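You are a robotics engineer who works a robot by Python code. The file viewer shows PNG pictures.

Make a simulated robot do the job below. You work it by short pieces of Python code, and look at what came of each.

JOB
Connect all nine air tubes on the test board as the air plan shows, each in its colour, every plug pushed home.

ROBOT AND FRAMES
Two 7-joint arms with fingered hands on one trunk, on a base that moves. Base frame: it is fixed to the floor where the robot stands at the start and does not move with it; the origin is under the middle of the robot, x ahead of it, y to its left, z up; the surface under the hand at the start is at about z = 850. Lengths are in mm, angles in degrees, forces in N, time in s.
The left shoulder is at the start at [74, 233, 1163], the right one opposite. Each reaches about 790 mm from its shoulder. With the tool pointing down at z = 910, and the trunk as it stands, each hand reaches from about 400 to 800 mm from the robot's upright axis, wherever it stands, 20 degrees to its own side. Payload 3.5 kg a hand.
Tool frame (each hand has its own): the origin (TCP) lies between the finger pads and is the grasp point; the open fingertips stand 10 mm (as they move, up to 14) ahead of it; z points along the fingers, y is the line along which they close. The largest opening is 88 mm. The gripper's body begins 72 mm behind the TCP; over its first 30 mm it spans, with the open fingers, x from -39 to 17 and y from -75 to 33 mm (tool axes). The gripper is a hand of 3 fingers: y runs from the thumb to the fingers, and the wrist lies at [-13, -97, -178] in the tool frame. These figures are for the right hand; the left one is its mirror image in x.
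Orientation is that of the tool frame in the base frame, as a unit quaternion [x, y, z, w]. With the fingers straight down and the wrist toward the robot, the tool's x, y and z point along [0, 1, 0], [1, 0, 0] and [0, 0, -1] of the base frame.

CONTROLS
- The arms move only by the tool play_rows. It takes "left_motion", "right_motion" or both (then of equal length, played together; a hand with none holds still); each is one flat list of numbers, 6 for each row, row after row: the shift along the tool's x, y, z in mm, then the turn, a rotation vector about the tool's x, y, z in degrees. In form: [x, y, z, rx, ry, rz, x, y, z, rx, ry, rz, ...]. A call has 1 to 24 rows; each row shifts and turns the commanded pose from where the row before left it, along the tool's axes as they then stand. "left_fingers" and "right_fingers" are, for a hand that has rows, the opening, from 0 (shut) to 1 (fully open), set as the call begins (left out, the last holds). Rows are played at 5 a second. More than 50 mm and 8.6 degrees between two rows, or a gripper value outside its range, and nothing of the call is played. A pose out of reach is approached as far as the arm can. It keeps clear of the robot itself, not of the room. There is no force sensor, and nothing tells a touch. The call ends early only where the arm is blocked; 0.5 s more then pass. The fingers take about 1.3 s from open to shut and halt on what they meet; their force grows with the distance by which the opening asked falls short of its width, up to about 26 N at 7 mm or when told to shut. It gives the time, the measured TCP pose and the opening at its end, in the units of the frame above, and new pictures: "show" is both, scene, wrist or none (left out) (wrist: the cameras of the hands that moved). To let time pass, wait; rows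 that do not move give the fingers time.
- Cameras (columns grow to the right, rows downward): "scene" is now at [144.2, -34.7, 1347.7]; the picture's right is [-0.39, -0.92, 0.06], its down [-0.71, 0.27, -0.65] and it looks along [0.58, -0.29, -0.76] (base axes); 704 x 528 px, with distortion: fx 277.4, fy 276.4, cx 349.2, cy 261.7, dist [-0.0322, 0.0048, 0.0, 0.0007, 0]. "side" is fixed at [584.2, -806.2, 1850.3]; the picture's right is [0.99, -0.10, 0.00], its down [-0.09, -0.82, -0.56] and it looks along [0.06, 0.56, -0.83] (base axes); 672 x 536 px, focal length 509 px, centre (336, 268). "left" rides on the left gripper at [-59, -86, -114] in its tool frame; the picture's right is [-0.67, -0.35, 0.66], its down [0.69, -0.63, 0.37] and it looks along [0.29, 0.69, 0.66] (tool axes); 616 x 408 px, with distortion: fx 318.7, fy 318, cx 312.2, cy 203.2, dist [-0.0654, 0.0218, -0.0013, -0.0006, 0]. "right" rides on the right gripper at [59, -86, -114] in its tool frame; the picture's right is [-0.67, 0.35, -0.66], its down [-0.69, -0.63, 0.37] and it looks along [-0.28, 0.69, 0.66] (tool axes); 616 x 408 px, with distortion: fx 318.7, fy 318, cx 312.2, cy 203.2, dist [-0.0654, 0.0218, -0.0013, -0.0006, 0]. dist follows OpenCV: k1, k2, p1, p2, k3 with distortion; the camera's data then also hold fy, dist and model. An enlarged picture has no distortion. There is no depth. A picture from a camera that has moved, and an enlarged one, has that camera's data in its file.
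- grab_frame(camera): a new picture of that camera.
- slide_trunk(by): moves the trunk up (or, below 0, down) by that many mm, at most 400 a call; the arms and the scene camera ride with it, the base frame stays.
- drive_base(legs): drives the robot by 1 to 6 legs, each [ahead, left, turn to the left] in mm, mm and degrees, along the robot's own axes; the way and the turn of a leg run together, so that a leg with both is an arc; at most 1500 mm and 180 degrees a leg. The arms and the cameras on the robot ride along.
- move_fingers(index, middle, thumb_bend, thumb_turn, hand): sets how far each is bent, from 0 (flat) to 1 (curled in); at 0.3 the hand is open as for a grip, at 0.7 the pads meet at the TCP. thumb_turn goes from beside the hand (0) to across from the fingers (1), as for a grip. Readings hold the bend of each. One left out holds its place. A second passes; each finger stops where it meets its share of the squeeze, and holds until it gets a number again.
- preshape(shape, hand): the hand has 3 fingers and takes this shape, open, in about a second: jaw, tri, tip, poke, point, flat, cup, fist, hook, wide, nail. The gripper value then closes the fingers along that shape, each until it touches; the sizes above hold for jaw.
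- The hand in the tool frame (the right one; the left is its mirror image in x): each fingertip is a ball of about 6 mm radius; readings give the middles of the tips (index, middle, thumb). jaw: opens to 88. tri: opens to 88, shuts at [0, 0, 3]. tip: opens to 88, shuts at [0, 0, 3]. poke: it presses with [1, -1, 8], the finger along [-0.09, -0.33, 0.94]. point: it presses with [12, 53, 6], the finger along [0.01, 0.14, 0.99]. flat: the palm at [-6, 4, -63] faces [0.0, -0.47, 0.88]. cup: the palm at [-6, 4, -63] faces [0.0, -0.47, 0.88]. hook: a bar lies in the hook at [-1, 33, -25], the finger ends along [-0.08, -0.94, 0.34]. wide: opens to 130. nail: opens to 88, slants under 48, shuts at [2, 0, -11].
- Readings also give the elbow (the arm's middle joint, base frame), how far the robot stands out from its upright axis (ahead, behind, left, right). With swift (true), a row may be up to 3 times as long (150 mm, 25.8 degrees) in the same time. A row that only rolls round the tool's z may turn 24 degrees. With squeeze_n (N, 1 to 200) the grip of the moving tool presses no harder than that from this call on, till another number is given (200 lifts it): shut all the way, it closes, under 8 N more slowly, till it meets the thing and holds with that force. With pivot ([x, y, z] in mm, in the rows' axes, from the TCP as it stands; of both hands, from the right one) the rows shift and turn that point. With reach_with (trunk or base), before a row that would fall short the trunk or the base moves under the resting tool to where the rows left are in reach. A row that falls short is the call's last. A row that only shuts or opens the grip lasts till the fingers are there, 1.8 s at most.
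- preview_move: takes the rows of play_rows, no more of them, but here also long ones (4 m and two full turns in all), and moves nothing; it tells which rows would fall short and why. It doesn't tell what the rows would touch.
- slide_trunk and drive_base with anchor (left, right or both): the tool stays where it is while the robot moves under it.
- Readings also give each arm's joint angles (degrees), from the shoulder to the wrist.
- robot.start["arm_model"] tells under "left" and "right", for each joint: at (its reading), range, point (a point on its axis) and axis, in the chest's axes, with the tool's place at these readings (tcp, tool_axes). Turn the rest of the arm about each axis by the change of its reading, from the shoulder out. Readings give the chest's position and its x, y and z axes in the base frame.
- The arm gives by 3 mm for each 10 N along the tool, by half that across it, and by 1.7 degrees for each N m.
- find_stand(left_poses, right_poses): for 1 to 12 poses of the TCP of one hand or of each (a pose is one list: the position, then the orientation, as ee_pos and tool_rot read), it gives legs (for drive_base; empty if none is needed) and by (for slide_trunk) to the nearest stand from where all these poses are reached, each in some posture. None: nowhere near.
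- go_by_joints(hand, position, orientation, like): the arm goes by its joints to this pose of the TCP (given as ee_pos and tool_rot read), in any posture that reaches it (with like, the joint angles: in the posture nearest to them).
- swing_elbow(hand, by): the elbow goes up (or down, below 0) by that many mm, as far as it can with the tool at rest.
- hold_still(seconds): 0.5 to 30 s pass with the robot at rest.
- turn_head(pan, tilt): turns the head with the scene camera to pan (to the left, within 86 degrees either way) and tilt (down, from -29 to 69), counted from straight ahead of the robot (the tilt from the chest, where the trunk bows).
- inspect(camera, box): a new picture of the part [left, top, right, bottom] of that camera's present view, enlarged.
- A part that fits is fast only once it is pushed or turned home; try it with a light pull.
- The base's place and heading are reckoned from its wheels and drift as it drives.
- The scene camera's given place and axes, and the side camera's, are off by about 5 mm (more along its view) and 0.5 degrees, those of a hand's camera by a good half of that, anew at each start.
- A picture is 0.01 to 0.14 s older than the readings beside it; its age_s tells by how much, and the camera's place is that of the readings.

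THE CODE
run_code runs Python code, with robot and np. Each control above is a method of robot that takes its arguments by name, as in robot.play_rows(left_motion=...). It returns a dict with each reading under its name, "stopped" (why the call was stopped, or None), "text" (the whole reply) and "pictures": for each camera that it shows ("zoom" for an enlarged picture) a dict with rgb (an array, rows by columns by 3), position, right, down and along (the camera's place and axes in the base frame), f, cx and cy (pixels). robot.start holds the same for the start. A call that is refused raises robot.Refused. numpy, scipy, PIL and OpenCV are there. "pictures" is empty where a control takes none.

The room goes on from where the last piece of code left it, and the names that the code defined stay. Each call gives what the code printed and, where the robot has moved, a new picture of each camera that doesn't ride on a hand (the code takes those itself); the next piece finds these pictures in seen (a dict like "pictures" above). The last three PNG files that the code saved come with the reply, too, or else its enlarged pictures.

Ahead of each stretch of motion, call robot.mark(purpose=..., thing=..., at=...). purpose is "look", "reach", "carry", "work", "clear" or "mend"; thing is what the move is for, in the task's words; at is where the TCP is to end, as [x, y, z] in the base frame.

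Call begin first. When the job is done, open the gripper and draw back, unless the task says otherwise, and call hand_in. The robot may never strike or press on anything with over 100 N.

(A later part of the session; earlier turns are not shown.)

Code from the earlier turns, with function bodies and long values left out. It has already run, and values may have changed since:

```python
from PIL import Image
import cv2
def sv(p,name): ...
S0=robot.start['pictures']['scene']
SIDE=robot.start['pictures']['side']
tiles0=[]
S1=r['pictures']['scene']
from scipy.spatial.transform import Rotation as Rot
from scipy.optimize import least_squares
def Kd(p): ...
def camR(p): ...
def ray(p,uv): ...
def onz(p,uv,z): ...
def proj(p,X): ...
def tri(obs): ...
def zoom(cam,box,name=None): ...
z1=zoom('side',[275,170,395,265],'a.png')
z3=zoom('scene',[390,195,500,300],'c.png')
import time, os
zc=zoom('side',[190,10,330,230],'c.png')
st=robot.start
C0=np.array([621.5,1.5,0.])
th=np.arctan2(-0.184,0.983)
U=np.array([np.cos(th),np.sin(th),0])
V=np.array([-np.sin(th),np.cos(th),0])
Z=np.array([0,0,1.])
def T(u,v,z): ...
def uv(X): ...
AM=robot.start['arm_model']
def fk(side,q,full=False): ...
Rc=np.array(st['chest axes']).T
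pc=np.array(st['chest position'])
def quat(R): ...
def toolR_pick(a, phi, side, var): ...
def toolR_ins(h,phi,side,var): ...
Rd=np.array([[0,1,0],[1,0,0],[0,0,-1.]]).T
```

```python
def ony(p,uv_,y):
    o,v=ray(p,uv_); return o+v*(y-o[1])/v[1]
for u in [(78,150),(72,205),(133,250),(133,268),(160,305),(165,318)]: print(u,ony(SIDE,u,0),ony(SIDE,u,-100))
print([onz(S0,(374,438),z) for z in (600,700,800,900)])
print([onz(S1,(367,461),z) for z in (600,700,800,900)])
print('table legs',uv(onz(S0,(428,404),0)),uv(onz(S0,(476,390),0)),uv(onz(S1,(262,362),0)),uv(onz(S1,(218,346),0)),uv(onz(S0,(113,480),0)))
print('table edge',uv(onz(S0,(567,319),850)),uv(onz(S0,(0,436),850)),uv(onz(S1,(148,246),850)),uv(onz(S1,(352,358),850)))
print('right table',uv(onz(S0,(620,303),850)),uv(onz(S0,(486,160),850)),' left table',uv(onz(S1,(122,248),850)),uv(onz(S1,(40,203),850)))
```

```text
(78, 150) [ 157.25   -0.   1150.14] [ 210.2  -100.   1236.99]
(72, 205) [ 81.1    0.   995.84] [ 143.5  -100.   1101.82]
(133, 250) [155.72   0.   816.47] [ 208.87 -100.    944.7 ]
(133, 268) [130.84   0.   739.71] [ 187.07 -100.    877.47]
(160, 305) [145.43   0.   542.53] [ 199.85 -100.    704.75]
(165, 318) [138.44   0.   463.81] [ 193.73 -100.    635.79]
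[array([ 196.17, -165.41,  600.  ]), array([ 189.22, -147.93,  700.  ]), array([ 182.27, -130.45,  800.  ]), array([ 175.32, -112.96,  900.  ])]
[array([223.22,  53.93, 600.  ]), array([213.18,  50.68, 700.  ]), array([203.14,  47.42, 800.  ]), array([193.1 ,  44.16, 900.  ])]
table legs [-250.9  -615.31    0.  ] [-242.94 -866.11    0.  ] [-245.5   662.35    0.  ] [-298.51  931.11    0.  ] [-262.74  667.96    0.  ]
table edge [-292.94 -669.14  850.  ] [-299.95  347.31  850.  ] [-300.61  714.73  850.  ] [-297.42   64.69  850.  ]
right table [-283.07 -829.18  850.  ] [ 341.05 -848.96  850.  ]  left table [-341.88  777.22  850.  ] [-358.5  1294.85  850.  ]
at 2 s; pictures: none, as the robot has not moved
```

```python
src = r'''
def rodr(a,t):
    c,s=np.cos(t),np.sin(t);x,y,z=a;C=1-c
    return np.array([[c+x*x*C,x*y*C-z*s,x*z*C+y*s],[y*x*C+z*s,c+y*y*C,y*z*C-x*s],[z*x*C-y*s,z*y*C+x*s,c+z*z*C]])
AMn={}
for s in ('left','right'):
    m=AM[s];ax=np.array(m['axis']);ax/=np.linalg.norm(ax,axis=1)[:,None]
    u_,s_,vt=np.linalg.svd(np.array(m['tool_axes']).T)
    AMn[s]=dict(p=np.array(m['point']),a=ax,at=np.array(m['at']),tcp=np.array(m['tcp']),Rt=u_@vt,lim=np.array(m['range']))
def fk(side,q):
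    m=AMn[side];R=np.eye(3);t=np.zeros(3);pts=np.zeros((7,3));axs=np.zeros((7,3))
    for i in range(7):
        p=m['p'][i];a=m['a'][i]
        pts[i]=R@p+t;axs[i]=R@a
        Ri=rodr(a,np.radians(q[i]-m['at'][i]));t=t+R@(p-Ri@p);R=R@Ri
    return R@m['tcp']+t,R@m['Rt'],pts,axs
def swivel(side,pts):
    S,E,W=pts[1],pts[3],pts[5];n=(W-S)/np.linalg.norm(W-S)
    d=np.array([0,0,-1.]);d=d-n*(d@n);d/=np.linalg.norm(d);o=np.cross(n,d)*(1 if side=='left' else -1)
    return np.degrees(np.arctan2((E-S)@o,(E-S)@d))   # 0 elbow down, 90 out, 180 up
def rv(R): return Rot.from_matrix(R).as_rotvec()
def ik(side,P,R,q0,sw=None,it=60):
    q=np.array(q0,float);lim=AMn[side]['lim']
    for k in range(it):
        p,Rt,pts,axs=fk(side,q)
        e=np.r_[P-p,200*rv(R@Rt.T)]
        J=np.vstack([np.cross(axs,p-pts).T,200*axs.T])
        if sw is not None:
            s0=swivel(side,pts);js=np.zeros(7)
            for i in range(4):
                pp=pts.copy();pp[i+1:]+=np.cross(axs[i],pts[i+1:]-pts[i])*1e-4
                js[i]=np.radians((swivel(side,pp)-s0+180)%360-180)/1e-4
            J=np.vstack([J,100*js]);e=np.r_[e,100*np.radians((sw-s0+180)%360-180)]
        if np.linalg.norm(e)<0.3: break
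        dq=J.T@np.linalg.solve(J@J.T+np.eye(len(e))*25,e)
        mx=np.abs(dq).max()
        if mx>0.4:dq*=0.4/mx
        q=np.clip(q+np.degrees(dq),lim[:,0],lim[:,1])
    return q,np.linalg.norm(e)
def chest_at(stand,dz=0):
    u,v,hd=stand; Rb=rodr(Z,th+np.radians(hd))
    return T(u,v,0)+Rb@np.array([14.9,-1.1,1146.7+dz]),Rb@Rc0
Rc0=np.array(robot.start['chest axes']).T
def d_stand(X):
    X=np.atleast_2d(X)-C0;u=X@U;v=X@V;z=X[:,2]
    def seg(a,b):
        a=np.array(a,float);b=np.array(b,float);p=np.c_[u,z];t=np.clip((p-a)@(b-a)/((b-a)@(b-a)),0,1)
        return np.linalg.norm(p-a-t[:,None]*(b-a),axis=1)
    d1=np.hypot(seg((-270,850),(-114,1115)),np.maximum(0,np.maximum(35-v,v-463)))
    d2=np.hypot(seg((-102,850),(-135,1075)),np.maximum(0,np.maximum(112-v,v-380)))
    return np.minimum(d1,d2)
# hand as spheres in the right tool frame (x,y,z,r)
HS=np.array([[59,-86,-114,27],[30,-75,-125,10],[-13,-60,-130,45],[-13,-80,-156,45],[-10,-35,-105,28],[-8,-12,-88,24],[-5,8,-75,22],[10,25,-55,11],[-14,25,-55,11],[8,30,-30,9],[-12,30,-30,9],[8,-45,-70,16],[3,-35,-40,10]],float)
def spheres(side,P,R,pts=None):
    h=HS.copy()
    if side=='left':h[:,0]*=-1
    out=[np.c_[h[:,:3]@R.T+P,h[:,3]]]
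    if pts is not None:
        for a,b,r0,r1 in ((pts[5],pts[3],46,52),(pts[3],pts[1],55,60)):
            t=np.linspace(0,1,8)[:,None];out.append(np.c_[a+(b-a)*t,r0+(r1-r0)*t])
    return np.vstack(out)
def body_clear(ptsC):
    t=np.linspace(0,1,6)[:,None];X=ptsC[3]+(ptsC[5]-ptsC[3])*t
    lo=np.array([-90,-110,-500]);hi=np.array([85,110,40])
    d=np.linalg.norm(np.maximum(0,np.maximum(lo-X,X-hi)),axis=1)-50-48
    return min(d.min(),(np.linalg.norm(X-np.array([20,0,210]),axis=1)-120-48).min())
def postures(side,P,R,chest,sws=range(0,181,20),seeds=None):
    pc,Rc=chest;Pc=Rc.T@(P-pc);Rl=Rc.T@R;out=[];lim=AMn[side]['lim']
    for sw in sws:
        for sd in (seeds or [[70,60,-20,90,100,-70,80],[70,60,-20,90,-60,70,-80],[70,60,-20,90,0,-70,0],[70,60,-20,90,0,70,0],[70,60,-20,90,-100,-70,-80],[70,60,-20,90,100,70,80]]):
            q,e=ik(side,Pc,Rl,sd,sw,40)
            if e<1 and not any(np.abs(q-o['q']).max()<3 for o in out):
                p,Rt,pts,axs=fk(side,q);S=spheres(side,P,R,pts@Rc.T+pc)
                out.append(dict(sw=sw,q=q,lim=np.minimum(q-lim[:,0],lim[:,1]-q).min(),stand=(d_stand(S[:,:3])-S[:,3]).min(),tab=(S[len(HS):,2]-S[len(HS):,3]).min()-850,body=body_clear(pts),elbow=pts[3]@Rc.T+pc))
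    return out
def show(ps):
    for o in ps: print('  sw',o['sw'],np.round(o['q']).astype(int),'lim %.0f stand %.0f tab %.0f body %.0f'%(o['lim'],o['stand'],o['tab'],o['body']),uv(o['elbow']).round())
def az(d): return U*np.cos(np.radians(d))+V*np.sin(np.radians(d))
'''
exec(src); open('lib_kin.py','w').write(src)
t0=time.time()
print('start swivels',[swivel(s,fk(s,st[s+'_joint angles'])[2]) for s in ('left','right')])
print('red R, left v1'); show(postures('left',T(280,-64,862),toolR_pick(-V,40,'left',1),chest_at((-520,-250,-45),-50)))
print('red R, right v2'); show(postures('right',T(280,-64,862),toolR_pick(-V,45,'right',2),chest_at((-520,-50,45),-50)))
print('STOP A left v1'); show(postures('left',T(1,183,908),toolR_ins(-az(120),40,'left',1),chest_at((-520,180,-15),140)))
print('1A right v1'); show(postures('right',T(26,60,908),toolR_ins(-az(200),40,'right',1),chest_at((-520,180,-15),140)))
print(time.time()-t0)
```

```text
start swivels [np.float64(90.7880411507732), np.float64(81.20529614062002)]
red R, left v1
  sw 0 [ 22  48  63  55  87 -91  27] lim 53 stand 35 tab 16 body 274 [-84. -14. 921.]
  sw 0 [  22   48   63   55 -147   91  153] lim 17 stand 35 tab 16 body 274 [-85. -14. 921.]
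  sw 20 [ 14  54  49  55  99 -80  26] lim 53 stand 6 tab 28 body 286 [-96.  22. 933.]
  sw 20 [  14   54   49   55 -126   80  161] lim 11 stand 6 tab 28 body 286 [-96.  22. 933.]
  sw 40 [  6  60  36  54 113 -68  23] lim 51 stand -20 tab 51 body 302 [-103.   52.  956.]
  sw 40 [   6   60   36   54 -105   68  166] lim 6 stand -20 tab 51 body 302 [-103.   52.  956.]
  sw 60 [  1  68  22  54 129 -57  17] lim 35 stand -39 tab 71 body 316 [-103.   73.  988.]
  sw 60 [  1  68  22  54 -82  57 166] lim 6 stand -39 tab 71 body 316 [-103.   73.  988.]
  sw 80 [ -3  77   7  54 149 -48   7] lim 15 stand -47 tab 71 body 327 [ -99.   84. 1023.]
  sw 80 [ -3  77   7  54 -56  48 161] lim 11 stand -47 tab 71 body 327 [ -99.   84. 1023.]
  sw 100 [ -2  86 -11  54 -27  43 150] lim 22 stand -42 tab 71 body 333 [ -89.   82. 1059.]
  sw 120 [  8  94 -39  54   3  43 134] lim 38 stand -40 tab 71 body 333 [ -75.   69. 1092.]
  sw 120 [   8   94  -39   54 -155  -43  -24] lim 9 stand -40 tab 71 body 333 [ -75.   69. 1092.]
  sw 140 [ 43  98 -91  56  30  48 118] lim 49 stand -28 tab 71 body 328 [ -57.   43. 1120.]
  sw 140 [  43   98  -92   56 -125  -48  -36] lim 39 stand -28 tab 71 body 328 [ -57.   43. 1121.]
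red R, right v2
  sw 0 [  55   25   25   57  -16 -102   36] lim 48 stand 85 tab 29 body 218 [-69. -69. 934.]
  sw 0 [ 55  25  25  57 101 102 153] lim 19 stand 85 tab 29 body 218 [-69. -69. 934.]
  sw 20 [  52   34    8   56    5 -110   47] lim 54 stand 111 tab 38 body 236 [ -52. -104.  943.]
  sw 20 [ 52  34   8  56 114 110 156] lim 16 stand 111 tab 38 body 236 [ -52. -104.  943.]
  sw 40 [  52   43  -10   56   25 -115   59] lim 49 stand 127 tab 59 body 255 [ -34. -132.  964.]
  sw 40 [ 52  43 -10  56 129 115 162] lim 10 stand 127 tab 59 body 255 [ -34. -132.  964.]
  sw 60 [  56   51  -29   57   44 -116   69] lim 48 stand 138 tab 90 body 272 [ -19. -151.  995.]
  sw 60 [ 56  51 -29  57 146 116 172] lim 0 stand 138 tab 90 body 272 [ -19. -151.  995.]
  sw 80 [  63   59  -52   57   60 -113   77] lim 51 stand 141 tab 101 body 283 [  -7. -159. 1033.]
  sw 100 [  74   63  -77   58   74 -105   82] lim 56 stand 137 tab 101 body 285 [  -1. -154. 1074.]
  sw 120 [  86   63 -104   57   86  -95   84] lim 43 stand 125 tab 101 body 278 [  -0. -136. 1112.]
  sw 120 [  86   63 -104   58 -152   95 -153] lim 12 stand 125 tab 101 body 278 [  -0. -136. 1112.]
  sw 140 [  97   58 -129   57   97  -83   84] lim 18 stand 105 tab 101 body 267 [  -6. -107. 1142.]
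  sw 140 [  97   58 -129   57 -131   83 -144] lim 18 stand 105 tab 101 body 267 [  -6. -107. 1142.]
STOP A left v1
  sw 0 [  33    5   14   78  103 -132  -92] lim 28 stand -48 tab 117 body 110 [-249.  372. 1022.]
  sw 20 [  32   18   -2   77  109 -114  -97] lim 41 stand -49 tab 126 body 151 [-235.  425. 1031.]
  sw 20 [  32   18   -2   77 -147  114    8] lim 17 stand -49 tab 126 body 151 [-235.  425. 1031.]
  sw 40 [  34   30  -19   78  116  -97 -103] lim 48 stand -45 tab 151 body 195 [-213.  470. 1056.]
  sw 40 [  34   30  -19   78 -123   97   19] lim 41 stand -45 tab 151 body 195 [-214.  470. 1056.]
  sw 60 [  40   40  -36   78  125  -80 -110] lim 39 stand -43 tab 156 body 233 [-187.  502. 1095.]
  sw 60 [  40   41  -36   78 -101   80   24] lim 63 stand -43 tab 156 body 233 [-187.  502. 1095.]
  sw 80 [  49   49  -57   78  137  -65 -120] lim 27 stand -40 tab 156 body 260 [-159.  517. 1143.]
  sw 80 [ 49  49 -57  78 -78  65  24] lim 66 stand -40 tab 156 body 260 [-159.  517. 1142.]
  sw 100 [  62   54  -80   79  155  -53 -135] lim 9 stand -2 tab 156 body 273 [-131.  511. 1194.]
  sw 100 [ 62  54 -80  79 -53  53  17] lim 65 stand -2 tab 156 body 273 [-131.  511. 1194.]
  sw 120 [  77   53 -105   79  -23   46    1] lim 42 stand 31 tab 156 body 270 [-108.  486. 1242.]
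  sw 140 [  90   48 -128   78    8   48  -20] lim 19 stand 51 tab 156 body 256 [ -92.  445. 1280.]
1A right v1
  sw 0 [ 44  -5   1  62  76 -94 -99] lim 18 stand 52 tab 147 body 97 [-327.  -63. 1052.]
  sw 0 [  44   -5    1   62 -161   94   24] lim 3 stand 52 tab 147 body 97 [-326.  -63. 1052.]
  sw 20 [ 45   5 -16  62  87 -83 -97] lim 28 stand 68 tab 152 body 127 [-324. -106. 1057.]
  sw 20 [  45    5  -16   62 -141   83   35] lim 23 stand 68 tab 152 body 127 [-324. -106. 1057.]
  sw 40 [ 49  14 -33  62  98 -70 -98] lim 37 stand 79 tab 156 body 160 [-315. -146. 1076.]
  sw 40 [  49   14  -33   62 -121   70   43] lim 37 stand 79 tab 156 body 160 [-315. -145. 1076.]
  sw 60 [  55   22  -50   63  110  -57 -101] lim 45 stand 85 tab 156 body 190 [-300. -176. 1105.]
  sw 60 [  55   22  -50   63 -101   57   48] lim 45 stand 85 tab 156 body 190 [-300. -176. 1105.]
  sw 80 [  64   27  -68   63  126  -45 -109] lim 38 stand 87 tab 156 body 211 [-281. -193. 1143.]
  sw 80 [ 64  27 -68  63 -78  45  48] lim 50 stand 87 tab 156 body 211 [-281. -193. 1143.]
  sw 100 [  74   29  -88   63  149  -35 -123] lim 15 stand 87 tab 156 body 220 [-260. -195. 1184.]
  sw 100 [ 74  29 -88  63 -48  35  39] lim 52 stand 87 tab 156 body 220 [-260. -195. 1184.]
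  sw 120 [  84   28 -107   63  -11   30   18] lim 40 stand 85 tab 156 body 218 [-240. -181. 1224.]
  sw 140 [  92   23 -126   63   26   33   -6] lim 21 stand 81 tab 156 body 207 [-223. -153. 1256.]
  sw 140 [  92   23 -126   63 -137  -33 -169] lim 3 stand 81 tab 157 body 207 [-223. -153. 1256.]
  sw 160 [  99   16 -143   63   51   43  -22] lim 4 stand 71 tab 156 body 189 [-212. -115. 1277.]
10.888479709625244
at 2 s; pictures: none, as the robot has not moved
```

```python
za=zoom('right',[22,117,125,185],'a.png')
zb=zoom('right',[125,345,228,408],'b.png')
zc=zoom('right',[150,105,270,225],'c.png')
print({a:b for a,b in za.items() if a!='rgb'})
```

```text
{'position': array([ 317.7, -204.7, 1225.4]), 'right': array([ 0.35, -0.67,  0.65]), 'down': array([-0.63, -0.69, -0.36]), 'along': array([ 0.69, -0.29, -0.66]), 'f': 1760.2, 'cx': 1670.5, 'cy': 503.7, 'age_s': 0.028}
at 2 s; pictures: a.png, b.png, c.png
```

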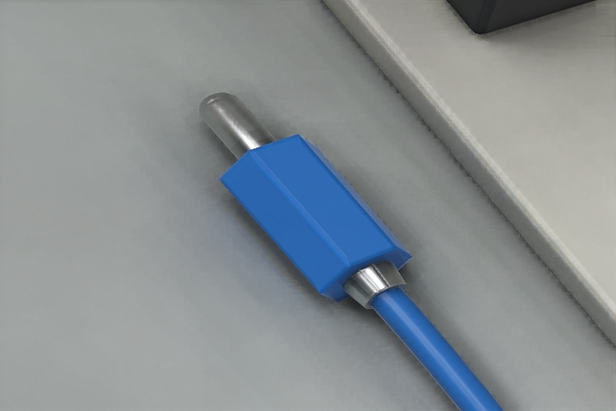

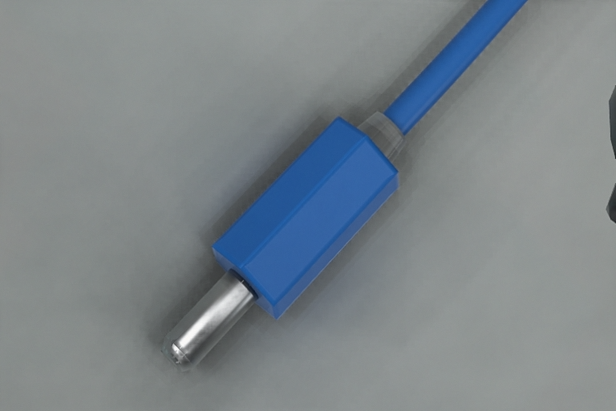

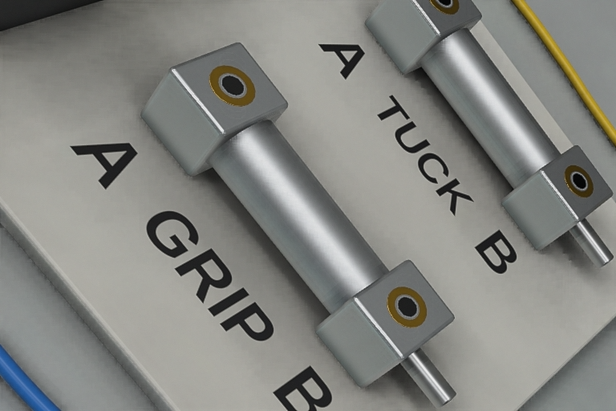

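```python
src = r'''
from scipy import ndimage as ndi
CAL={c:np.zeros(6) for c in ('left','right','scene','side')}   # camera-frame shift (mm), turn (deg)
SIDE_T=None
def fix(p,cam=None,cal=None):
    cam=cam or p['cam']; d=CAL[cam] if cal is None else cal
    q=dict(p); raw=p.get('raw') or (np.array(p['position'],float),camR(p))
    pos,R=raw
    q['raw']=raw;q['cam']=cam
    pos=pos+R@d[:3];R=R@Rot.from_rotvec(np.radians(d[3:])).as_matrix()
    if cam=='side' and SIDE_T is not None:
        Rw,tw=SIDE_T(); pos=Rw@pos+tw;R=Rw@R
    q['position']=pos;q['right'],q['down'],q['along']=R.T
    return q
def frame(cam): return fix(robot.grab_frame(camera=cam)['pictures'][cam],cam)
def look(F,X,half=30,maxz=6):
    cam=F['cam'];H,W=F['rgb'].shape[:2]
    X=np.array(X,float);dep=(X-F['position'])@F['along']
    if dep<20: return None
    xn=(X-F['position'])@camR(F)
    if np.hypot(xn[0],xn[1])/xn[2]>1.7: return None
    c=proj(F,X)[0]
    if not(0<c[0]<W and 0<c[1]<H): return None
    hh=max(half*F['f']/dep,H/2/maxz);hh=min(hh,H/2);hw=hh*W/H
    c=np.array([np.clip(c[0],hw,W-hw),np.clip(c[1],hh,H-hh)])
    box=[max(0,c[0]-hw),max(0,c[1]-hh),min(W,c[0]+hw),min(H,c[1]+hh)]
    return fix(robot.inspect(camera=cam,box=[int(round(b)) for b in box])['pictures']['zoom'],cam)
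def fproj(p,X):
    Xc=(np.asarray(X,float)-p['position'])@camR(p)
    x=Xc[...,0]/Xc[...,2];y=Xc[...,1]/Xc[...,2]
    if 'dist' in p:
        k1,k2,p1,p2,k3=p['dist'];r2=x*x+y*y;f=1+k1*r2+k2*r2*r2
        x,y=x*f+2*p1*x*y+p2*(r2+2*x*x),y*f+p1*(r2+2*y*y)+2*p2*x*y
    return np.stack([p['f']*x+p['cx'],p.get('fy',p['f'])*y+p['cy']],-1)
def rectify(p,X,half,res,e1=None,e2=None):
    e1=np.array([1.,0,0]) if e1 is None else e1;e2=np.array([0,1.,0]) if e2 is None else e2
    g=np.arange(-half,half+1e-6,res);G=np.array(X,float)+g[None,:,None]*e1+g[:,None,None]*e2
    m=fproj(p,G).astype(np.float32)
    return cv2.remap(np.asarray(p['rgb']),m[...,0],m[...,1],cv2.INTER_LINEAR,borderValue=(0,0,0)),g
RO,RI=8.0,4.6
def ring(p,X,search=8,dbg=False):
    res=0.125;im,g=rectify(p,X,search+12,res);f=im.astype(float)
    gold=(f[...,0]-f[...,2])/(f.sum(-1)+40)
    gold=np.clip(gold,0,None)*((f[...,1]>0.5*f[...,0])&(f[...,1]<0.92*f[...,0]))
    k=np.arange(-10.5,10.51,res);rr=np.hypot(*np.meshgrid(k,k));tp=((rr<RO)&(rr>RI)).astype(np.float32)
    cc=cv2.matchTemplate(gold.astype(np.float32),tp,cv2.TM_CCOEFF_NORMED);iy,ix=np.unravel_index(cc.argmax(),cc.shape)
    sc=cc.max();c=np.array([g[ix+len(k)//2],g[iy+len(k)//2]])
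    if sc<0.5: return None
    G=ndi.gaussian_filter(f[...,0]-f[...,2],1.5);an=np.linspace(0,2*np.pi,72,endpoint=False);d=np.c_[np.cos(an),np.sin(an)]
    for it in range(2):
        r=np.arange(RO-1.8,RO+1.8,0.05);Q=c+d[:,None,:]*r[None,:,None]
        pr=ndi.map_coordinates(G,[(Q[...,1]-g[0])/res,(Q[...,0]-g[0])/res],order=1)
        gr=np.clip(-np.gradient(pr,axis=1),0,None);w=gr**3;re=(w*r).sum(1)/(w.sum(1)+1e-9);amp=pr[:,0]-pr[:,-1]
        ok=amp>0.5*np.percentile(amp,70);E=(c+d*re[:,None])[ok]
        if ok.sum()<30: return None
        s=least_squares(lambda x:np.linalg.norm(E-x[:2],axis=1)-x[2],[c[0],c[1],RO],loss='cauchy',f_scale=0.1);c=s.x[:2]
    Xn=np.array(X,float)+np.r_[c,0]
    out=dict(X=Xn,px=fproj(p,Xn),r=s.x[2],rms=float(np.median(np.abs(s.fun))),sc=float(sc),n=int(ok.sum()))
    if dbg: out['im']=im
    return out
'''
exec(src); open('lib_vis.py','w').write(src)
PORT={'1A':(26,60,891),'2A':(26,20,891),'3A':(26,-20,891),'4A':(26,-60,891),'1B':(-26,60,891),'2B':(-26,20,891),'3B':(-26,-20,891),'4B':(-26,-60,891),'P':(-10,100,891),'SUP':(148,62,894),
'STOPA':(1,181,890),'STOPB':(1,275,890),'LIFTA':(126,181,890),'LIFTB':(126,275,890),'GRIPA':(0,-145,889),'GRIPB':(0,-248,889),'TUCKA':(126,-144,889),'TUCKB':(126,-247,889)}
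PORT={k:np.array(v,float) for k,v in PORT.items()}
OBS=[]
def survey(cam,names=None,search=8,tag=0,verbose=True,half=22):
    F=frame(cam);out=[]
    for k in names or PORT:
        X=T(*PORT[k]);p=look(F,X,half)
        if p is None: continue
        o=ring(p,X,search)
        if o is None or o['rms']>0.25 or o['n']<45: continue
        q={a:b for a,b in p.items() if a!='rgb'}
        out.append(dict(cam=cam,name=k,p=q,px=o['px'],r=o['r'],X=o['X'],tag=tag))
        if verbose: print(cam,k,(uv(o['X'])-PORT[k])[:2],'r %.2f rms %.2f sc %.2f n %d'%(o['r'],o['rms'],o['sc'],o['n']))
    return out
t0=time.time()
for c in ('side','scene','left','right'): OBS+=survey(c)
print(time.time()-t0)
sv(SIDE,'a.png')
```

```text
side 1A [0.14 0.24] r 8.51 rms 0.03 sc 0.81 n 72
side 2A [ 0.03 -0.21] r 8.50 rms 0.02 sc 0.81 n 72
side 3A [-0.12 -0.63] r 8.50 rms 0.02 sc 0.81 n 72
side 4A [-0.26 -1.06] r 8.49 rms 0.02 sc 0.82 n 72
side 1B [-0.32  0.56] r 8.50 rms 0.03 sc 0.81 n 72
side 2B [-0.43  0.12] r 8.49 rms 0.03 sc 0.81 n 72
side 3B [-0.55 -0.34] r 8.49 rms 0.02 sc 0.81 n 72
side 4B [-0.68 -0.75] r 8.48 rms 0.02 sc 0.81 n 72
side P [-0.03  2.94] r 8.50 rms 0.02 sc 0.81 n 72
side SUP [-0.76 -1.54] r 8.49 rms 0.03 sc 0.83 n 72
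side STOPA [-0.55  3.79] r 8.32 rms 0.03 sc 0.81 n 72
side LIFTA [0.4  3.02] r 8.36 rms 0.04 sc 0.81 n 72
side GRIPA [-0.72 -0.77] r 8.31 rms 0.02 sc 0.82 n 72
side GRIPB [-1.06 -0.78] r 8.32 rms 0.02 sc 0.82 n 72
side TUCKA [-0.75 -2.47] r 8.35 rms 0.02 sc 0.82 n 72
side TUCKB [-1.11 -2.45] r 8.34 rms 0.02 sc 0.82 n 72
scene 1A [0.69 1.21] r 8.57 rms 0.05 sc 0.81 n 72
scene 2A [0.63 0.84] r 8.56 rms 0.05 sc 0.81 n 72
scene 3A [0.59 0.44] r 8.58 rms 0.06 sc 0.81 n 72
scene 4A [0.87 0.3 ] r 8.54 rms 0.04 sc 0.82 n 72
scene 1B [0.28 0.68] r 8.57 rms 0.04 sc 0.81 n 72
scene 2B [0.5  0.45] r 8.57 rms 0.05 sc 0.82 n 72
scene 3B [0.5  0.04] r 8.57 rms 0.04 sc 0.82 n 72
scene 4B [ 0.61 -0.13] r 8.55 rms 0.05 sc 0.82 n 72
scene SUP [0.82 0.44] r 8.51 rms 0.08 sc 0.76 n 72
scene GRIPA [0.81 0.63] r 8.43 rms 0.04 sc 0.84 n 72
scene GRIPB [0.78 1.48] r 8.44 rms 0.04 sc 0.84 n 72
scene TUCKA [-0.07  0.75] r 8.46 rms 0.09 sc 0.82 n 72
scene TUCKB [0.04 1.49] r 8.44 rms 0.08 sc 0.82 n 72
left LIFTA [ 3.14 -6.34] r 8.51 rms 0.05 sc 0.80 n 72
left LIFTB [2.98 2.37] r 8.50 rms 0.05 sc 0.81 n 72
right 2A [ 7.39 -3.76] r 8.67 rms 0.03 sc 0.77 n 72
right 3A [ 7.26 -4.62] r 8.68 rms 0.03 sc 0.77 n 72
right 4A [ 7.09 -5.57] r 8.69 rms 0.03 sc 0.76 n 72
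right 2B [ 6.15 -3.4 ] r 8.67 rms 0.03 sc 0.76 n 72
right 3B [ 5.98 -4.28] r 8.67 rms 0.03 sc 0.76 n 72
right 4B [ 5.79 -5.2 ] r 8.67 rms 0.02 sc 0.77 n 72
right GRIPA [ 6.18 -6.35] r 8.64 rms 0.03 sc 0.75 n 72
right GRIPB [ 5.67 -8.04] r 8.65 rms 0.03 sc 0.74 n 72
right TUCKA [ 8.28 -8.26] r 8.68 rms 0.05 sc 0.75 n 72
61.24785375595093
at 2 s; pictures: a.png
```

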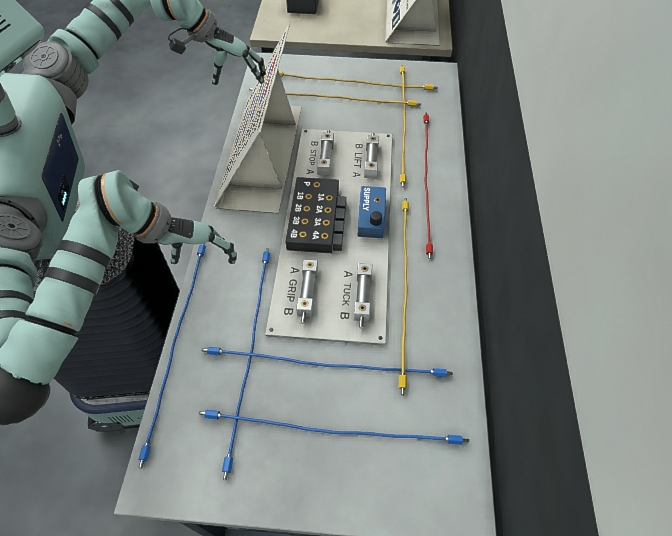

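```python
RO=8.45
PORT['STOPB'][1]=286;PORT['LIFTB'][1]=286;PORT['P'][1]=103;PORT['STOPA'][1]=184;PORT['LIFTA'][1]=183
OBS+=survey('side',['STOPB','LIFTB'],search=10)
OBS+=survey('left',['3A','4A','3B','4B','SUP'],search=14,half=30)
OBS+=survey('right',['TUCKB'],search=14,half=30)
for tp in tiles0[:4]:
    p=fix(tp,'scene')
    for k in PORT:
        X=T(*PORT[k]);c=fproj(p,X)
        if 40<c[0]<660 and 40<c[1]<490 and not any(o['name']==k and o['tag']==-1 for o in OBS):
            o=ring(p,X,8)
            if o and o['rms']<0.2 and o['n']>50:
                OBS.append(dict(cam='scene',name=k,p={a:b for a,b in p.items() if a!='rgb'},px=o['px'],r=o['r'],X=o['X'],tag=-1));print('S0',k,(uv(o['X'])-PORT[k])[:2],o['r'])
src=r'''
names=list(PORT)
def grp(k): return 1 if k=='SUP' else (2 if len(k)>3 else 0)
STANDS={0:np.array([C0[0],C0[1],th])}   # table frame in the reckoned base frame, for each stand
def Tk(s,X):
    c,n=np.cos(s[2]),np.sin(s[2]);return np.array([s[0]+c*X[0]-n*X[1],s[1]+n*X[0]+c*X[1],X[2]])
PRI={'left':(2.8,.28),'right':(2.8,.28),'scene':(5,.5),'side':(5,.5)}
def bundle(OBS,verbose=True):
    cams=list(CAL);tags=sorted({max(o['tag'],0) for o in OBS if o['cam']!='side'}-{0})
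    x0=np.r_[np.concatenate([CAL[c] for c in cams]),np.concatenate([PORT[k][:2] for k in names]),PORT['1A'][2],PORT['SUP'][2],PORT['GRIPA'][2],np.concatenate([STANDS[t]*[1,1,500] for t in tags]) if tags else []]
    pre=[]
    for o in OBS:
        p=o['p'];pre.append((cams.index(o['cam']),names.index(o['name']),0 if o['cam']=='side' else max(o['tag'],0),p['raw'][0],p['raw'][1],(o['px']-[p['cx'],p['cy']])/p['f']))
    ci=np.array([a[0] for a in pre]);ni=np.array([a[1] for a in pre]);ti=np.array([([0]+tags).index(a[2]) for a in pre]);pos=np.array([a[3] for a in pre]);Rr=np.array([a[4] for a in pre]);m=np.array([a[5] for a in pre])
    gi=np.array([grp(k) for k in names]);n=len(names)
    def res(x,raw=False):
        cal=x[:24].reshape(4,6);Pp=np.c_[x[24:24+2*n].reshape(n,2),x[24+2*n:27+2*n][gi]]
        S=np.vstack([STANDS[0],x[27+2*n:].reshape(-1,3)/[1,1,500]])[ti];Q=Pp[ni]
        X=np.c_[S[:,0]+np.cos(S[:,2])*Q[:,0]-np.sin(S[:,2])*Q[:,1],S[:,1]+np.sin(S[:,2])*Q[:,0]+np.cos(S[:,2])*Q[:,1],Q[:,2]]
        Xc=np.einsum('ni,nij->nj',X-pos,Rr)-cal[ci,:3]
        Xc=np.einsum('ni,nij->nj',Xc,Rot.from_rotvec(np.radians(cal[:,3:])).as_matrix()[ci])
        e=Xc[:,:2]-m*Xc[:,2:]
        if raw: return e
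        pr=np.concatenate([cal[i]/np.repeat(PRI[c],3) for i,c in enumerate(cams)])
        return np.r_[e.ravel()/0.25,pr]
    s=least_squares(res,x0,loss='soft_l1',f_scale=2);x=s.x
    for i,c in enumerate(cams): CAL[c]=x[6*i:6*i+6]
    for i,k in enumerate(names): PORT[k]=np.r_[x[24+2*i:26+2*i],x[24+2*n+gi[i]]]
    for i,t in enumerate(tags): STANDS[t]=x[27+2*n+3*i:30+2*n+3*i]/[1,1,500]
    e=res(x,True);sd=np.sqrt(np.diag(np.linalg.inv(s.jac.T@s.jac)))
    if verbose:
        for i,c in enumerate(cams): print(c,CAL[c],'sd',sd[6*i:6*i+6],'rms %.2f max %.2f n %d'%(np.sqrt((e[ci==i]**2).mean()),np.abs(e[ci==i]).max(),(ci==i).sum()))
        print('z',x[24+2*n:27+2*n],sd[24+2*n:27+2*n])
    return e
'''
exec(src);open('lib_ba.py','w').write(src)
e=bundle(OBS)
for k in PORT: print(k,PORT[k])
sv(SIDE,'a.png')
```

```text
side STOPB [-0.24  1.93] r 8.34 rms 0.04 sc 0.85 n 72
side LIFTB [0.8  1.11] r 8.37 rms 0.05 sc 0.84 n 72
left 3A [  3.94 -11.29] r 8.59 rms 0.04 sc 0.86 n 72
left 4A [  3.91 -11.86] r 8.60 rms 0.03 sc 0.87 n 72
left 3B [  3.25 -11.09] r 8.59 rms 0.03 sc 0.88 n 72
left 4B [  3.22 -11.71] r 8.59 rms 0.03 sc 0.88 n 72
left SUP [  4.63 -12.66] r 8.59 rms 0.04 sc 0.75 n 72
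right TUCKB [ 7.98 -9.84] r 8.68 rms 0.05 sc 0.85 n 72
S0 1A [4.74 2.5 ] 8.609510396721612
S0 2A [4.79 1.94] 8.611325348642584
S0 3A [4.82 1.45] 8.605969937186362
S0 4A [4.9  0.98] 8.592805705613495
S0 3B [4.19 1.  ] 8.609227341839315
S0 4B [4.24 0.55] 8.59464537929431
S0 SUP [5.96 1.98] 8.537099567846445
S0 GRIPA [4.37 0.97] 8.44463411823424
S0 GRIPB [4.54 1.22] 8.425992161095845
S0 TUCKA [4.93 0.95] 8.482432014734052
S0 TUCKB [4.93 1.09] 8.460907935639595
S0 1B [3.92 2.08] 8.625385504574611
S0 2B [4.   1.56] 8.616261527909488
S0 P [4.06 1.81] 8.621487782124333
left [-0.63  0.11 -1.28 -0.   -0.13  0.07] sd [2.07 1.68 1.73 0.17 0.19 0.15] rms 0.03 max 0.05 n 7
right [-1.13  1.01  1.87  0.14 -0.14 -0.  ] sd [1.72 1.52 1.78 0.17 0.13 0.11] rms 0.04 max 0.12 n 10
scene [ 1.32 -1.91 -1.72 -0.05  0.69  0.23] sd [0.73 1.64 1.3  0.07 0.12 0.1 ] rms 0.04 max 0.11 n 27
side [-1.29 -1.   -0.73 -0.18  0.03 -0.08] sd [3.36 3.02 3.85 0.11 0.15 0.14] rms 0.02 max 0.07 n 18
z [896.97 900.97 894.79] [2.65 2.65 2.65]
1A [ 26.22  50.94 896.97]
2A [ 26.08  10.9  896.97]
3A [ 25.95 -29.11 896.97]
4A [ 25.87 -69.11 896.97]
1B [-25.86  51.08 896.97]
2B [-25.94  11.11 896.97]
3B [-26.06 -28.92 896.97]
4B [-26.18 -68.93 896.97]
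P [ -9.73  93.04 896.97]
SUP [146.32  50.59 900.97]
STOPA [  0.49 175.27 894.79]
STOPB [  0.75 277.35 894.79]
LIFTA [125.61 174.78 894.79]
LIFTB [125.84 276.84 894.79]
GRIPA [  -0.35 -153.03  894.79]
GRIPB [  -0.72 -255.11  894.79]
TUCKA [ 124.72 -153.45  894.79]
TUCKB [ 124.44 -255.57  894.79]
at 2 s; pictures: a.png
```

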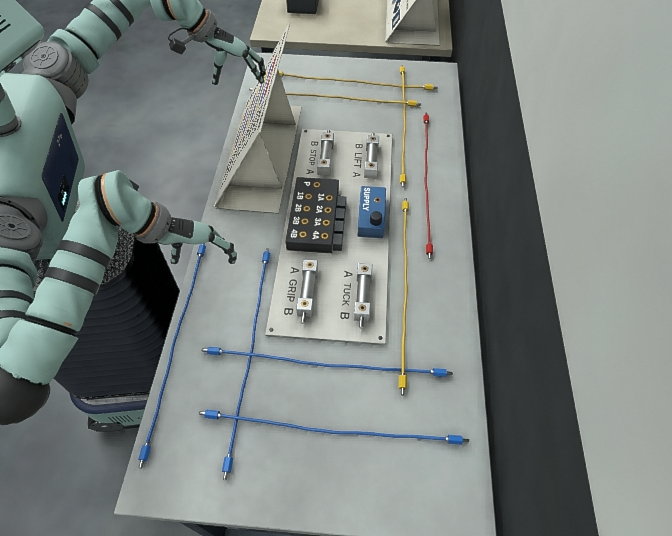

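```python
NOM={'1A':(26,60,0),'2A':(26,20,0),'3A':(26,-20,0),'4A':(26,-60,0),'1B':(-26,60,0),'2B':(-26,20,0),'3B':(-26,-20,0),'4B':(-26,-60,0),'P':(-10,102,0),'SUP':(146,59.9,4),
'STOPA':(0,184,-2),'STOPB':(0,286,-2),'LIFTA':(125,184,-2),'LIFTB':(125,286,-2),'GRIPA':(0,-144,-2),'GRIPB':(0,-246,-2),'TUCKA':(125,-144,-2),'TUCKB':(125,-246,-2)}
NOM={k:np.array(v,float) for k,v in NOM.items()}
src=r'''
def set_stand(tag):
    global C0,th,U,V,TAG
    s=STANDS[tag];TAG=tag;C0=np.array([s[0],s[1],0.]);th=s[2]
    U=np.array([np.cos(th),np.sin(th),0]);V=np.array([-np.sin(th),np.cos(th),0])
def SIDE_T():
    s0=STANDS[0];s=STANDS[TAG];R=rodr(Z,s[2]-s0[2]);return R,np.r_[s[:2],0]-R@np.r_[s0[:2],0]
def bundle(OBS,verbose=True,sig=0.25):
    global ZB
    cams=list(CAL);tags=sorted({max(o['tag'],0) for o in OBS if o['cam']!='side'}|{0})
    x0=np.r_[np.concatenate([CAL[c] for c in cams]),ZB,np.concatenate([STANDS[t]*[1,1,500] for t in tags])]
    ci=np.array([cams.index(o['cam']) for o in OBS]);Q=np.array([NOM[o['name']] for o in OBS])
    ti=np.array([tags.index(0 if o['cam']=='side' else max(o['tag'],0)) for o in OBS])
    pos=np.array([o['p']['raw'][0] for o in OBS]);Rr=np.array([o['p']['raw'][1] for o in OBS]);m=np.array([(o['px']-[o['p']['cx'],o['p']['cy']])/o['p']['f'] for o in OBS])
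    def res(x,raw=False):
        cal=x[:24].reshape(4,6);S=(x[25:].reshape(-1,3)/[1,1,500])[ti]
        X=np.c_[S[:,0]+np.cos(S[:,2])*Q[:,0]-np.sin(S[:,2])*Q[:,1],S[:,1]+np.sin(S[:,2])*Q[:,0]+np.cos(S[:,2])*Q[:,1],Q[:,2]+x[24]]
        Xc=np.einsum('ni,nij->nj',X-pos,Rr)-cal[ci,:3]
        Xc=np.einsum('ni,nij->nj',Xc,Rot.from_rotvec(np.radians(cal[:,3:])).as_matrix()[ci])
        e=Xc[:,:2]-m*Xc[:,2:]
        if raw: return e
        return np.r_[e.ravel()/sig,np.concatenate([cal[i]/np.repeat(PRI[c],3) for i,c in enumerate(cams)])]
    s=least_squares(res,x0,loss='soft_l1',f_scale=2);x=s.x
    for i,c in enumerate(cams): CAL[c]=x[6*i:6*i+6]
    ZB=x[24]
    for k in NOM: PORT[k]=NOM[k]+[0,0,ZB]
    for i,t in enumerate(tags): STANDS[t]=x[25+3*i:28+3*i]/[1,1,500]
    set_stand(TAG)
    e=res(x,True);sd=np.sqrt(np.diag(np.linalg.pinv(s.jac.T@s.jac)))
    if verbose:
        for i,c in enumerate(cams): print(c,CAL[c],'sd',sd[6*i:6*i+6],'rms %.2f max %.2f n %d'%(np.sqrt((e[ci==i]**2).mean()),np.abs(e[ci==i]).max(),(ci==i).sum()))
        print('ZB %.2f +- %.2f'%(ZB,sd[24]),'stand',STANDS[TAG][:2],np.degrees(STANDS[TAG][2]))
    return e
'''
exec(src);open('lib_ba.py','a').write(src)
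ZB=897;TAG=0;STANDS[0][:2]=T(0,-9,0)[:2]
e=bundle(OBS)
src=r'''
RH,LB,LS,RS=9.2,28.0,15.0,3.6
def chroma(rgb,col):
    f=np.asarray(rgb).astype(np.float32);R_,G_,B_=f[...,0],f[...,1],f[...,2];s=R_+G_+B_+30
    return {'b':(B_-0.5*(R_+G_)-np.clip(G_-B_+25,0,None))/s/0.25,'y':(np.minimum(R_,1.25*G_)-B_)/s/0.42,'r':(R_-np.maximum(G_,B_))/s/0.48}[col]
def plugR(a,roll=0.):
    a=np.array(a,float);a/=np.linalg.norm(a);e=np.cross(Z,a) if abs(a[2])<0.95 else np.cross(V,a)
    e/=np.linalg.norm(e);return np.array([e,np.cross(a,e),a]).T@rodr(Z,np.radians(roll))   # column 0: a hex corner, column 2: to the tip
def hexv(X,R,rh=None,lb=None):
    rh=rh or RH;lb=lb or LB;an=np.radians(np.arange(6)*60);c=np.c_[np.cos(an)*rh,np.sin(an)*rh]
    return np.vstack([np.c_[c,np.full(6,lb/2)],np.c_[c,np.full(6,-lb/2)]])@R.T+X
def circ(X,R,z,r,n=24):
    an=np.linspace(0,2*np.pi,n,endpoint=False);return np.c_[np.cos(an)*r,np.sin(an)*r,np.full(n,z)]@R.T+X
def sdf(p,col,thr=0.5):
    c=ndi.gaussian_filter(chroma(p['rgb'],col),0.8);m=c>thr
    m=ndi.binary_opening(m,iterations=1)
    d=np.where(m,0.5-ndi.distance_transform_edt(m),ndi.distance_transform_edt(~m)-0.5)
    return ndi.gaussian_filter(d,0.8)
def sil_samples(p,X,R,rh=None,lb=None):
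    Vv=hexv(X,R,rh,lb);px=fproj(p,Vv);h=cv2.convexHull(px.astype(np.float32),returnPoints=False)[:,0];out=[]
    L=lb or LB
    oc=[cv2.convexHull(fproj(p,np.vstack([circ(X,R,L/2,RS+1),circ(X,R,L/2+LS,RS+1)])).astype(np.float32)),cv2.convexHull(fproj(p,np.vstack([circ(X,R,-L/2,6),circ(X,R,-L/2-6,5.2),circ(X,R,-L/2-25,4)])).astype(np.float32))]
    toward=(p['position']-X)@R[:,2];H,W=p['rgb'].shape[:2]
    for i,j in zip(h,np.roll(h,-1)):
        n=max(3,int(np.linalg.norm(Vv[i]-Vv[j])/1.2))
        for t in np.linspace(0.1,0.9,n):
            q=px[i]*(1-t)+px[j]*t
            if not(3<q[0]<W-3 and 3<q[1]<H-3): continue
            if toward>0 and cv2.pointPolygonTest(oc[0],(float(q[0]),float(q[1])),False)>0: continue
            if cv2.pointPolygonTest(oc[1],(float(q[0]),float(q[1])),False)>0 and (toward<0 or toward>0.5*np.linalg.norm(p['position']-X)): continue
            out.append((i,j,t))
    return np.array(out)
def fit_plug(views,col,X,R,prior=None,dims=False,scales=(4,2,1,0.4,0.2),thr=0.5,occ=None):
    D=[sdf(p,col,thr) for p in views];X=np.array(X,float);R=np.array(R);dm=np.array([RH,LB])
    for sc in scales:
        SS=[sil_samples(p,X,R,*dm) for p in views]
        if occ is not None:
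            for n_,(p,S) in enumerate(zip(views,SS)):
                Vv=hexv(X,R,*dm);Q=Vv[S[:,0].astype(int)]*(1-S[:,2:])+Vv[S[:,1].astype(int)]*S[:,2:];SS[n_]=S[~occ(p,Q)]
        def res(x):
            Xn=X+x[:3];Rn=R@Rot.from_rotvec(x[3:6]/20).as_matrix();d=dm+x[6:8] if dims else dm;Vv=hexv(Xn,Rn,*d);o=[]
            for p,S,Dd in zip(views,SS,D):
                Q=Vv[S[:,0].astype(int)]*(1-S[:,2:])+Vv[S[:,1].astype(int)]*S[:,2:];q=fproj(p,Q)
                o.append(ndi.map_coordinates(Dd,[q[:,1],q[:,0]],order=1,mode='nearest')*((X-p['position'])@p['along'])/p['f'])
            o=np.concatenate(o);o=np.sign(o)*sc*np.sqrt(np.log1p((o/sc)**2))
            return np.r_[o,x*0.02*sc,(prior(Xn,Rn)*max(sc,0.3) if prior else [])]
        s=least_squares(res,np.zeros(8 if dims else 6),diff_step=None,x_scale=1.,max_nfev=40,jac=lambda x:np.array([(res(x+d)-res(x-d))/0.06 for d in np.eye(len(x))*0.03]).T)
        x=s.x;X=X+x[:3];R=R@Rot.from_rotvec(x[3:6]/20).as_matrix()
        if dims: dm=dm+x[6:8]
    n=sum(len(S) for S in SS);r=s.fun[:n]
    return dict(X=X,R=R,a=R[:,2],tip=X+R[:,2]*(dm[1]/2+LS),dims=dm,inl=float((np.abs(r)<0.25).mean()),n=n,cost=float((r**2).sum()),med=float(np.median(np.abs(r))))
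def overlay(p,f,extra=(),colr=(0,255,0)):
    im=np.ascontiguousarray(np.asarray(p['rgb']).astype(np.uint8)).copy()
    def pl(Q,c,closed=True): cv2.polylines(im,[np.round(fproj(p,Q)*16).astype(np.int32)],closed,c,1,cv2.LINE_AA,4)
    if f is not None:
        X,R=f['X'],f['R'];Vv=hexv(X,R,*f.get('dims',(RH,LB)));px=fproj(p,Vv);L=f.get('dims',(RH,LB))[1]
        pl(Vv[cv2.convexHull(px.astype(np.float32),returnPoints=False)[:,0]],colr)
        Q=np.vstack([circ(X,R,L/2,RS),circ(X,R,L/2+LS-1.5,RS),circ(X,R,L/2+LS,RS-1.2)]);pl(Q[cv2.convexHull(fproj(p,Q).astype(np.float32),returnPoints=False)[:,0]],(255,0,255))
    for Q in extra: pl(Q,(0,255,255))
    return im
def sheet(ims,name='a.png',h=400):
    ims=[cv2.resize(i,(int(i.shape[1]*h/i.shape[0]),h),interpolation=cv2.INTER_AREA if i.shape[0]>h else cv2.INTER_CUBIC) for i in ims]
    Image.fromarray(np.hstack(ims)).save(name)
def crop(im,p,X,half):
    c=fproj(p,X);r=int(half*p['f']/((X-p['position'])@p['along']));H,W=im.shape[:2]
    x0,y0=int(max(0,c[0]-r)),int(max(0,c[1]-r));return im[y0:int(min(H,c[1]+r)),x0:int(min(W,c[0]+r))]
'''
exec(src);open('lib_vis.py','a').write(src)
FR={c:frame(c) for c in CAL}
for nm,X0,a0 in (('a',T(-114,-110,864),V),('b',T(-180,-363,864),-U)):
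    vs=[look(FR[c],X0,35) for c in ('right','side','scene')]
    f=fit_plug(vs,'b',X0,plugR(a0),dims=True);print(uv(f['X']),f['a']@np.array([U,V,Z]).T,f['R'][2],f['dims'],f['inl'],f['med'])
    sheet([crop(overlay(p,f),p,f['X'],36) for p in vs],nm+'.png')
```

```text
left [-0.72 -0.16 -1.39 -0.01 -0.13  0.12] sd [1.94 1.56 1.18 0.15 0.17 0.13] rms 0.03 max 0.05 n 7
right [-1.2   0.98  1.77  0.15 -0.13 -0.01] sd [1.6  1.46 1.17 0.15 0.11 0.1 ] rms 0.04 max 0.11 n 10
scene [ 1.17 -2.06 -1.79 -0.06  0.7   0.23] sd [0.66 1.55 1.25 0.05 0.1  0.09] rms 0.06 max 0.17 n 27
side [-2.67 -1.03  0.19 -0.17  0.08 -0.08] sd [2.19 2.05 2.08 0.06 0.1  0.12] rms 0.02 max 0.06 n 18
ZB 897.21 +- 1.88 stand [619.64  -7.29] -10.787891992825408
[-110.61 -107.27  858.73] [-0.01  1.   -0.01] [ 0.02  1.   -0.01] [ 8.42 26.1 ] 0.9140271493212669 0.10324393114648137
[-181.29 -356.58  859.33] [-1.    0.02 -0.07] [-0.02  1.   -0.07] [ 8.63 25.93] 0.9730941704035875 0.08030699874097358
at 2 s; pictures: a.png, b.png
```

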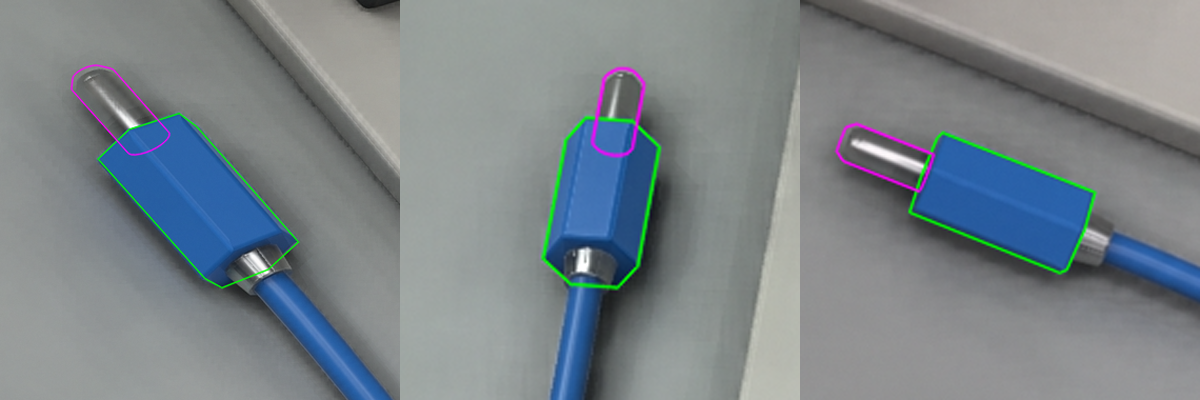

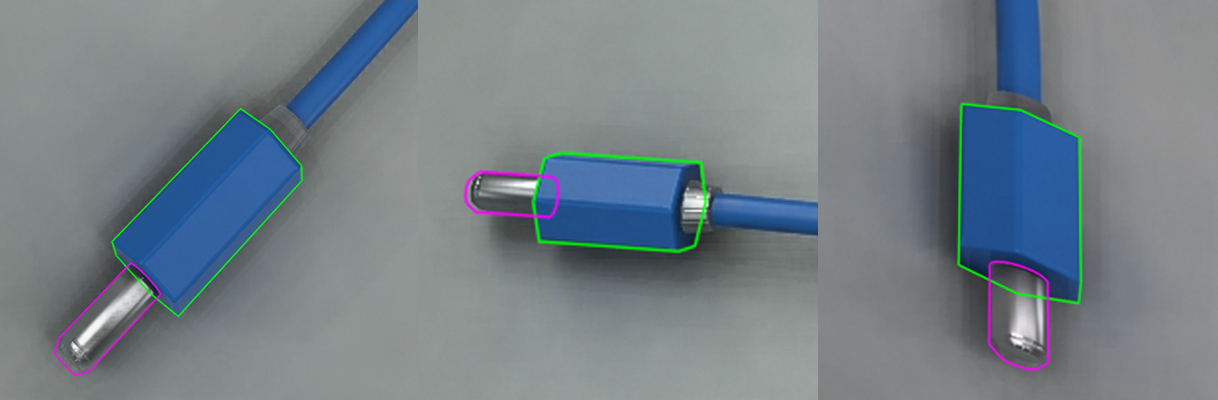

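```python
RH,LB,LS,RS=8.55,26.0,15.0,3.5
DT=46.0  # block top above the table
def blob(p,col,X,z=None):
    # centre of the thick coloured blob nearest to X
    d=sdf(p,col);s=p['f']/((X-p['position'])@p['along']);m=d<-4.6*s
    lab,n=ndi.label(m)
    if n==0: return None
    c=np.array(ndi.center_of_mass(m,lab,range(1,n+1)))[:,::-1];c=c[np.argmin(np.linalg.norm(c-fproj(p,X),axis=1))]
    return c
def flatprior(X,R): return np.array([(X[2]-(ZB-DT+7.7))/0.7,R[2,2]/0.06,R[2,0]/0.1])
FR['side']=frame('side')
G={'B1L':((-271,-110),90),'B1R':((-269,-578),270),'B2L':((-111,-107),90),'B2R':((-106,-585),270),'B3N':((-181,-357),180),'B3F':((292,-371),0),'B4N':((-156,-496),180),'B4F':((316,-508),0),
'Y1L':((222,77),90),'Y1R':((217,-399),270),'Y2R':((214,164),270),'Y2L':((207,650),90),'Y3F':((288,569),0),'Y4F':((238,488),0),'RR':((280,-60),270),'RL':((280,424),90)}
PL={};ims=[]
for k,((u,v),a) in G.items():
    col=k[0].lower();X=T(u,v,859);p=look(FR['side'],X,45);c=blob(p,col,X);X=onz(p,c,859)
    f=fit_plug([p],col,X,plugR(az(a)),prior=flatprior)
    PL[k]=(uv(f['X']),np.degrees(np.arctan2(f['a']@V,f['a']@U)));print(k,PL[k][0],'az %.1f tilt %.1f inl %.2f'%(PL[k][1],np.degrees(f['a'][2]),f['inl']))
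    ims.append(cv2.resize(crop(overlay(p,f),p,f['X'],36),(160,160),interpolation=cv2.INTER_AREA))
Image.fromarray(np.vstack([np.hstack(ims[:8]),np.hstack(ims[8:])])).save('a.png')
Sd=fix(SIDE,'side');z1c=fix(z1,'side')
print('SUP box',[uv(onz(z1c,u,ZB+4)) for u in [(483,92),(622,100),(613,331),(465,320)]],'knob',uv(tri([(z1c,(567,255)),(fix(z3,'scene'),(444,77))])[0]))
print('block',[uv(onz(z1c,u,ZB)) for u in [(121,43),(358,56),(322,418),(60,404)]])
S1c=fix(S1,'scene')
for n,o in [('topR',[(Sd,(267,128.5)),(S1c,(422,192))]),('topL',[(Sd,(290,24)),(S1c,(228,141))]),('botR',[(Sd,(214,208)),(S1c,(372,351))])]:
    X,e=tri(o); print(n,uv(X),e)
```

```text
B1L [-268.57  -99.86  858.88] az 91.4 tilt -2.1 inl 1.00
B1R [-266.72 -573.83  858.82] az -90.2 tilt -0.2 inl 1.00
B2L [-110.52 -107.24  858.85] az 90.7 tilt -1.6 inl 1.00
B2R [-106.45 -581.19  858.77] az -90.2 tilt -1.3 inl 1.00
B3N [-181.83 -356.45  858.78] az -179.2 tilt 0.9 inl 0.99
B3F [ 292.89 -364.67  858.8 ] az -1.1 tilt 1.9 inl 1.00
B4N [-155.87 -490.61  858.8 ] az 177.4 tilt -2.8 inl 0.99
B4F [ 318.31 -499.33  858.81] az -0.3 tilt -0.1 inl 1.00
Y1L [219.28  81.38 858.81] az 89.5 tilt -2.2 inl 0.90
Y1R [ 217.25 -392.05  858.76] az -90.6 tilt 0.4 inl 0.92
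Y2R [212.27 175.12 858.81] az -89.9 tilt 4.3 inl 0.92
Y2L [205.34 650.52 858.85] az 95.3 tilt -5.7 inl 0.77
Y3F [288.09 573.94 858.8 ] az -5.1 tilt 2.3 inl 0.90
Y4F [237.09 491.76 858.81] az -5.3 tilt -0.9 inl 0.89
RR [276.9  -49.66 858.92] az -90.5 tilt 0.9 inl 0.78
RL [276.81 423.58 858.94] az 90.8 tilt -1.9 inl 0.70
SUP box [array([103.1 , 102.18, 901.21]), array([165.71, 102.64, 901.21]), array([165.68, -30.15, 901.21]), array([102.78, -29.54, 901.21])] knob [143.84  -6.27 920.15]
block [array([-64.09, 122.17, 897.21]), array([ 44.87, 123.32, 897.21]), array([ 46.45, -83.43, 897.21]), array([-63.31, -85.46, 897.21])]
topR [-106.1    43.96 1113.2 ] [5.854845767434802, 5.854845767434894]
topL [-110.27  455.02 1112.39] [0.2602471403343258, 0.26024714033485064]
botR [-267.51   37.97  856.87] [1.9779048131270414, 1.977904813126953]
at 2 s; pictures: a.png
```

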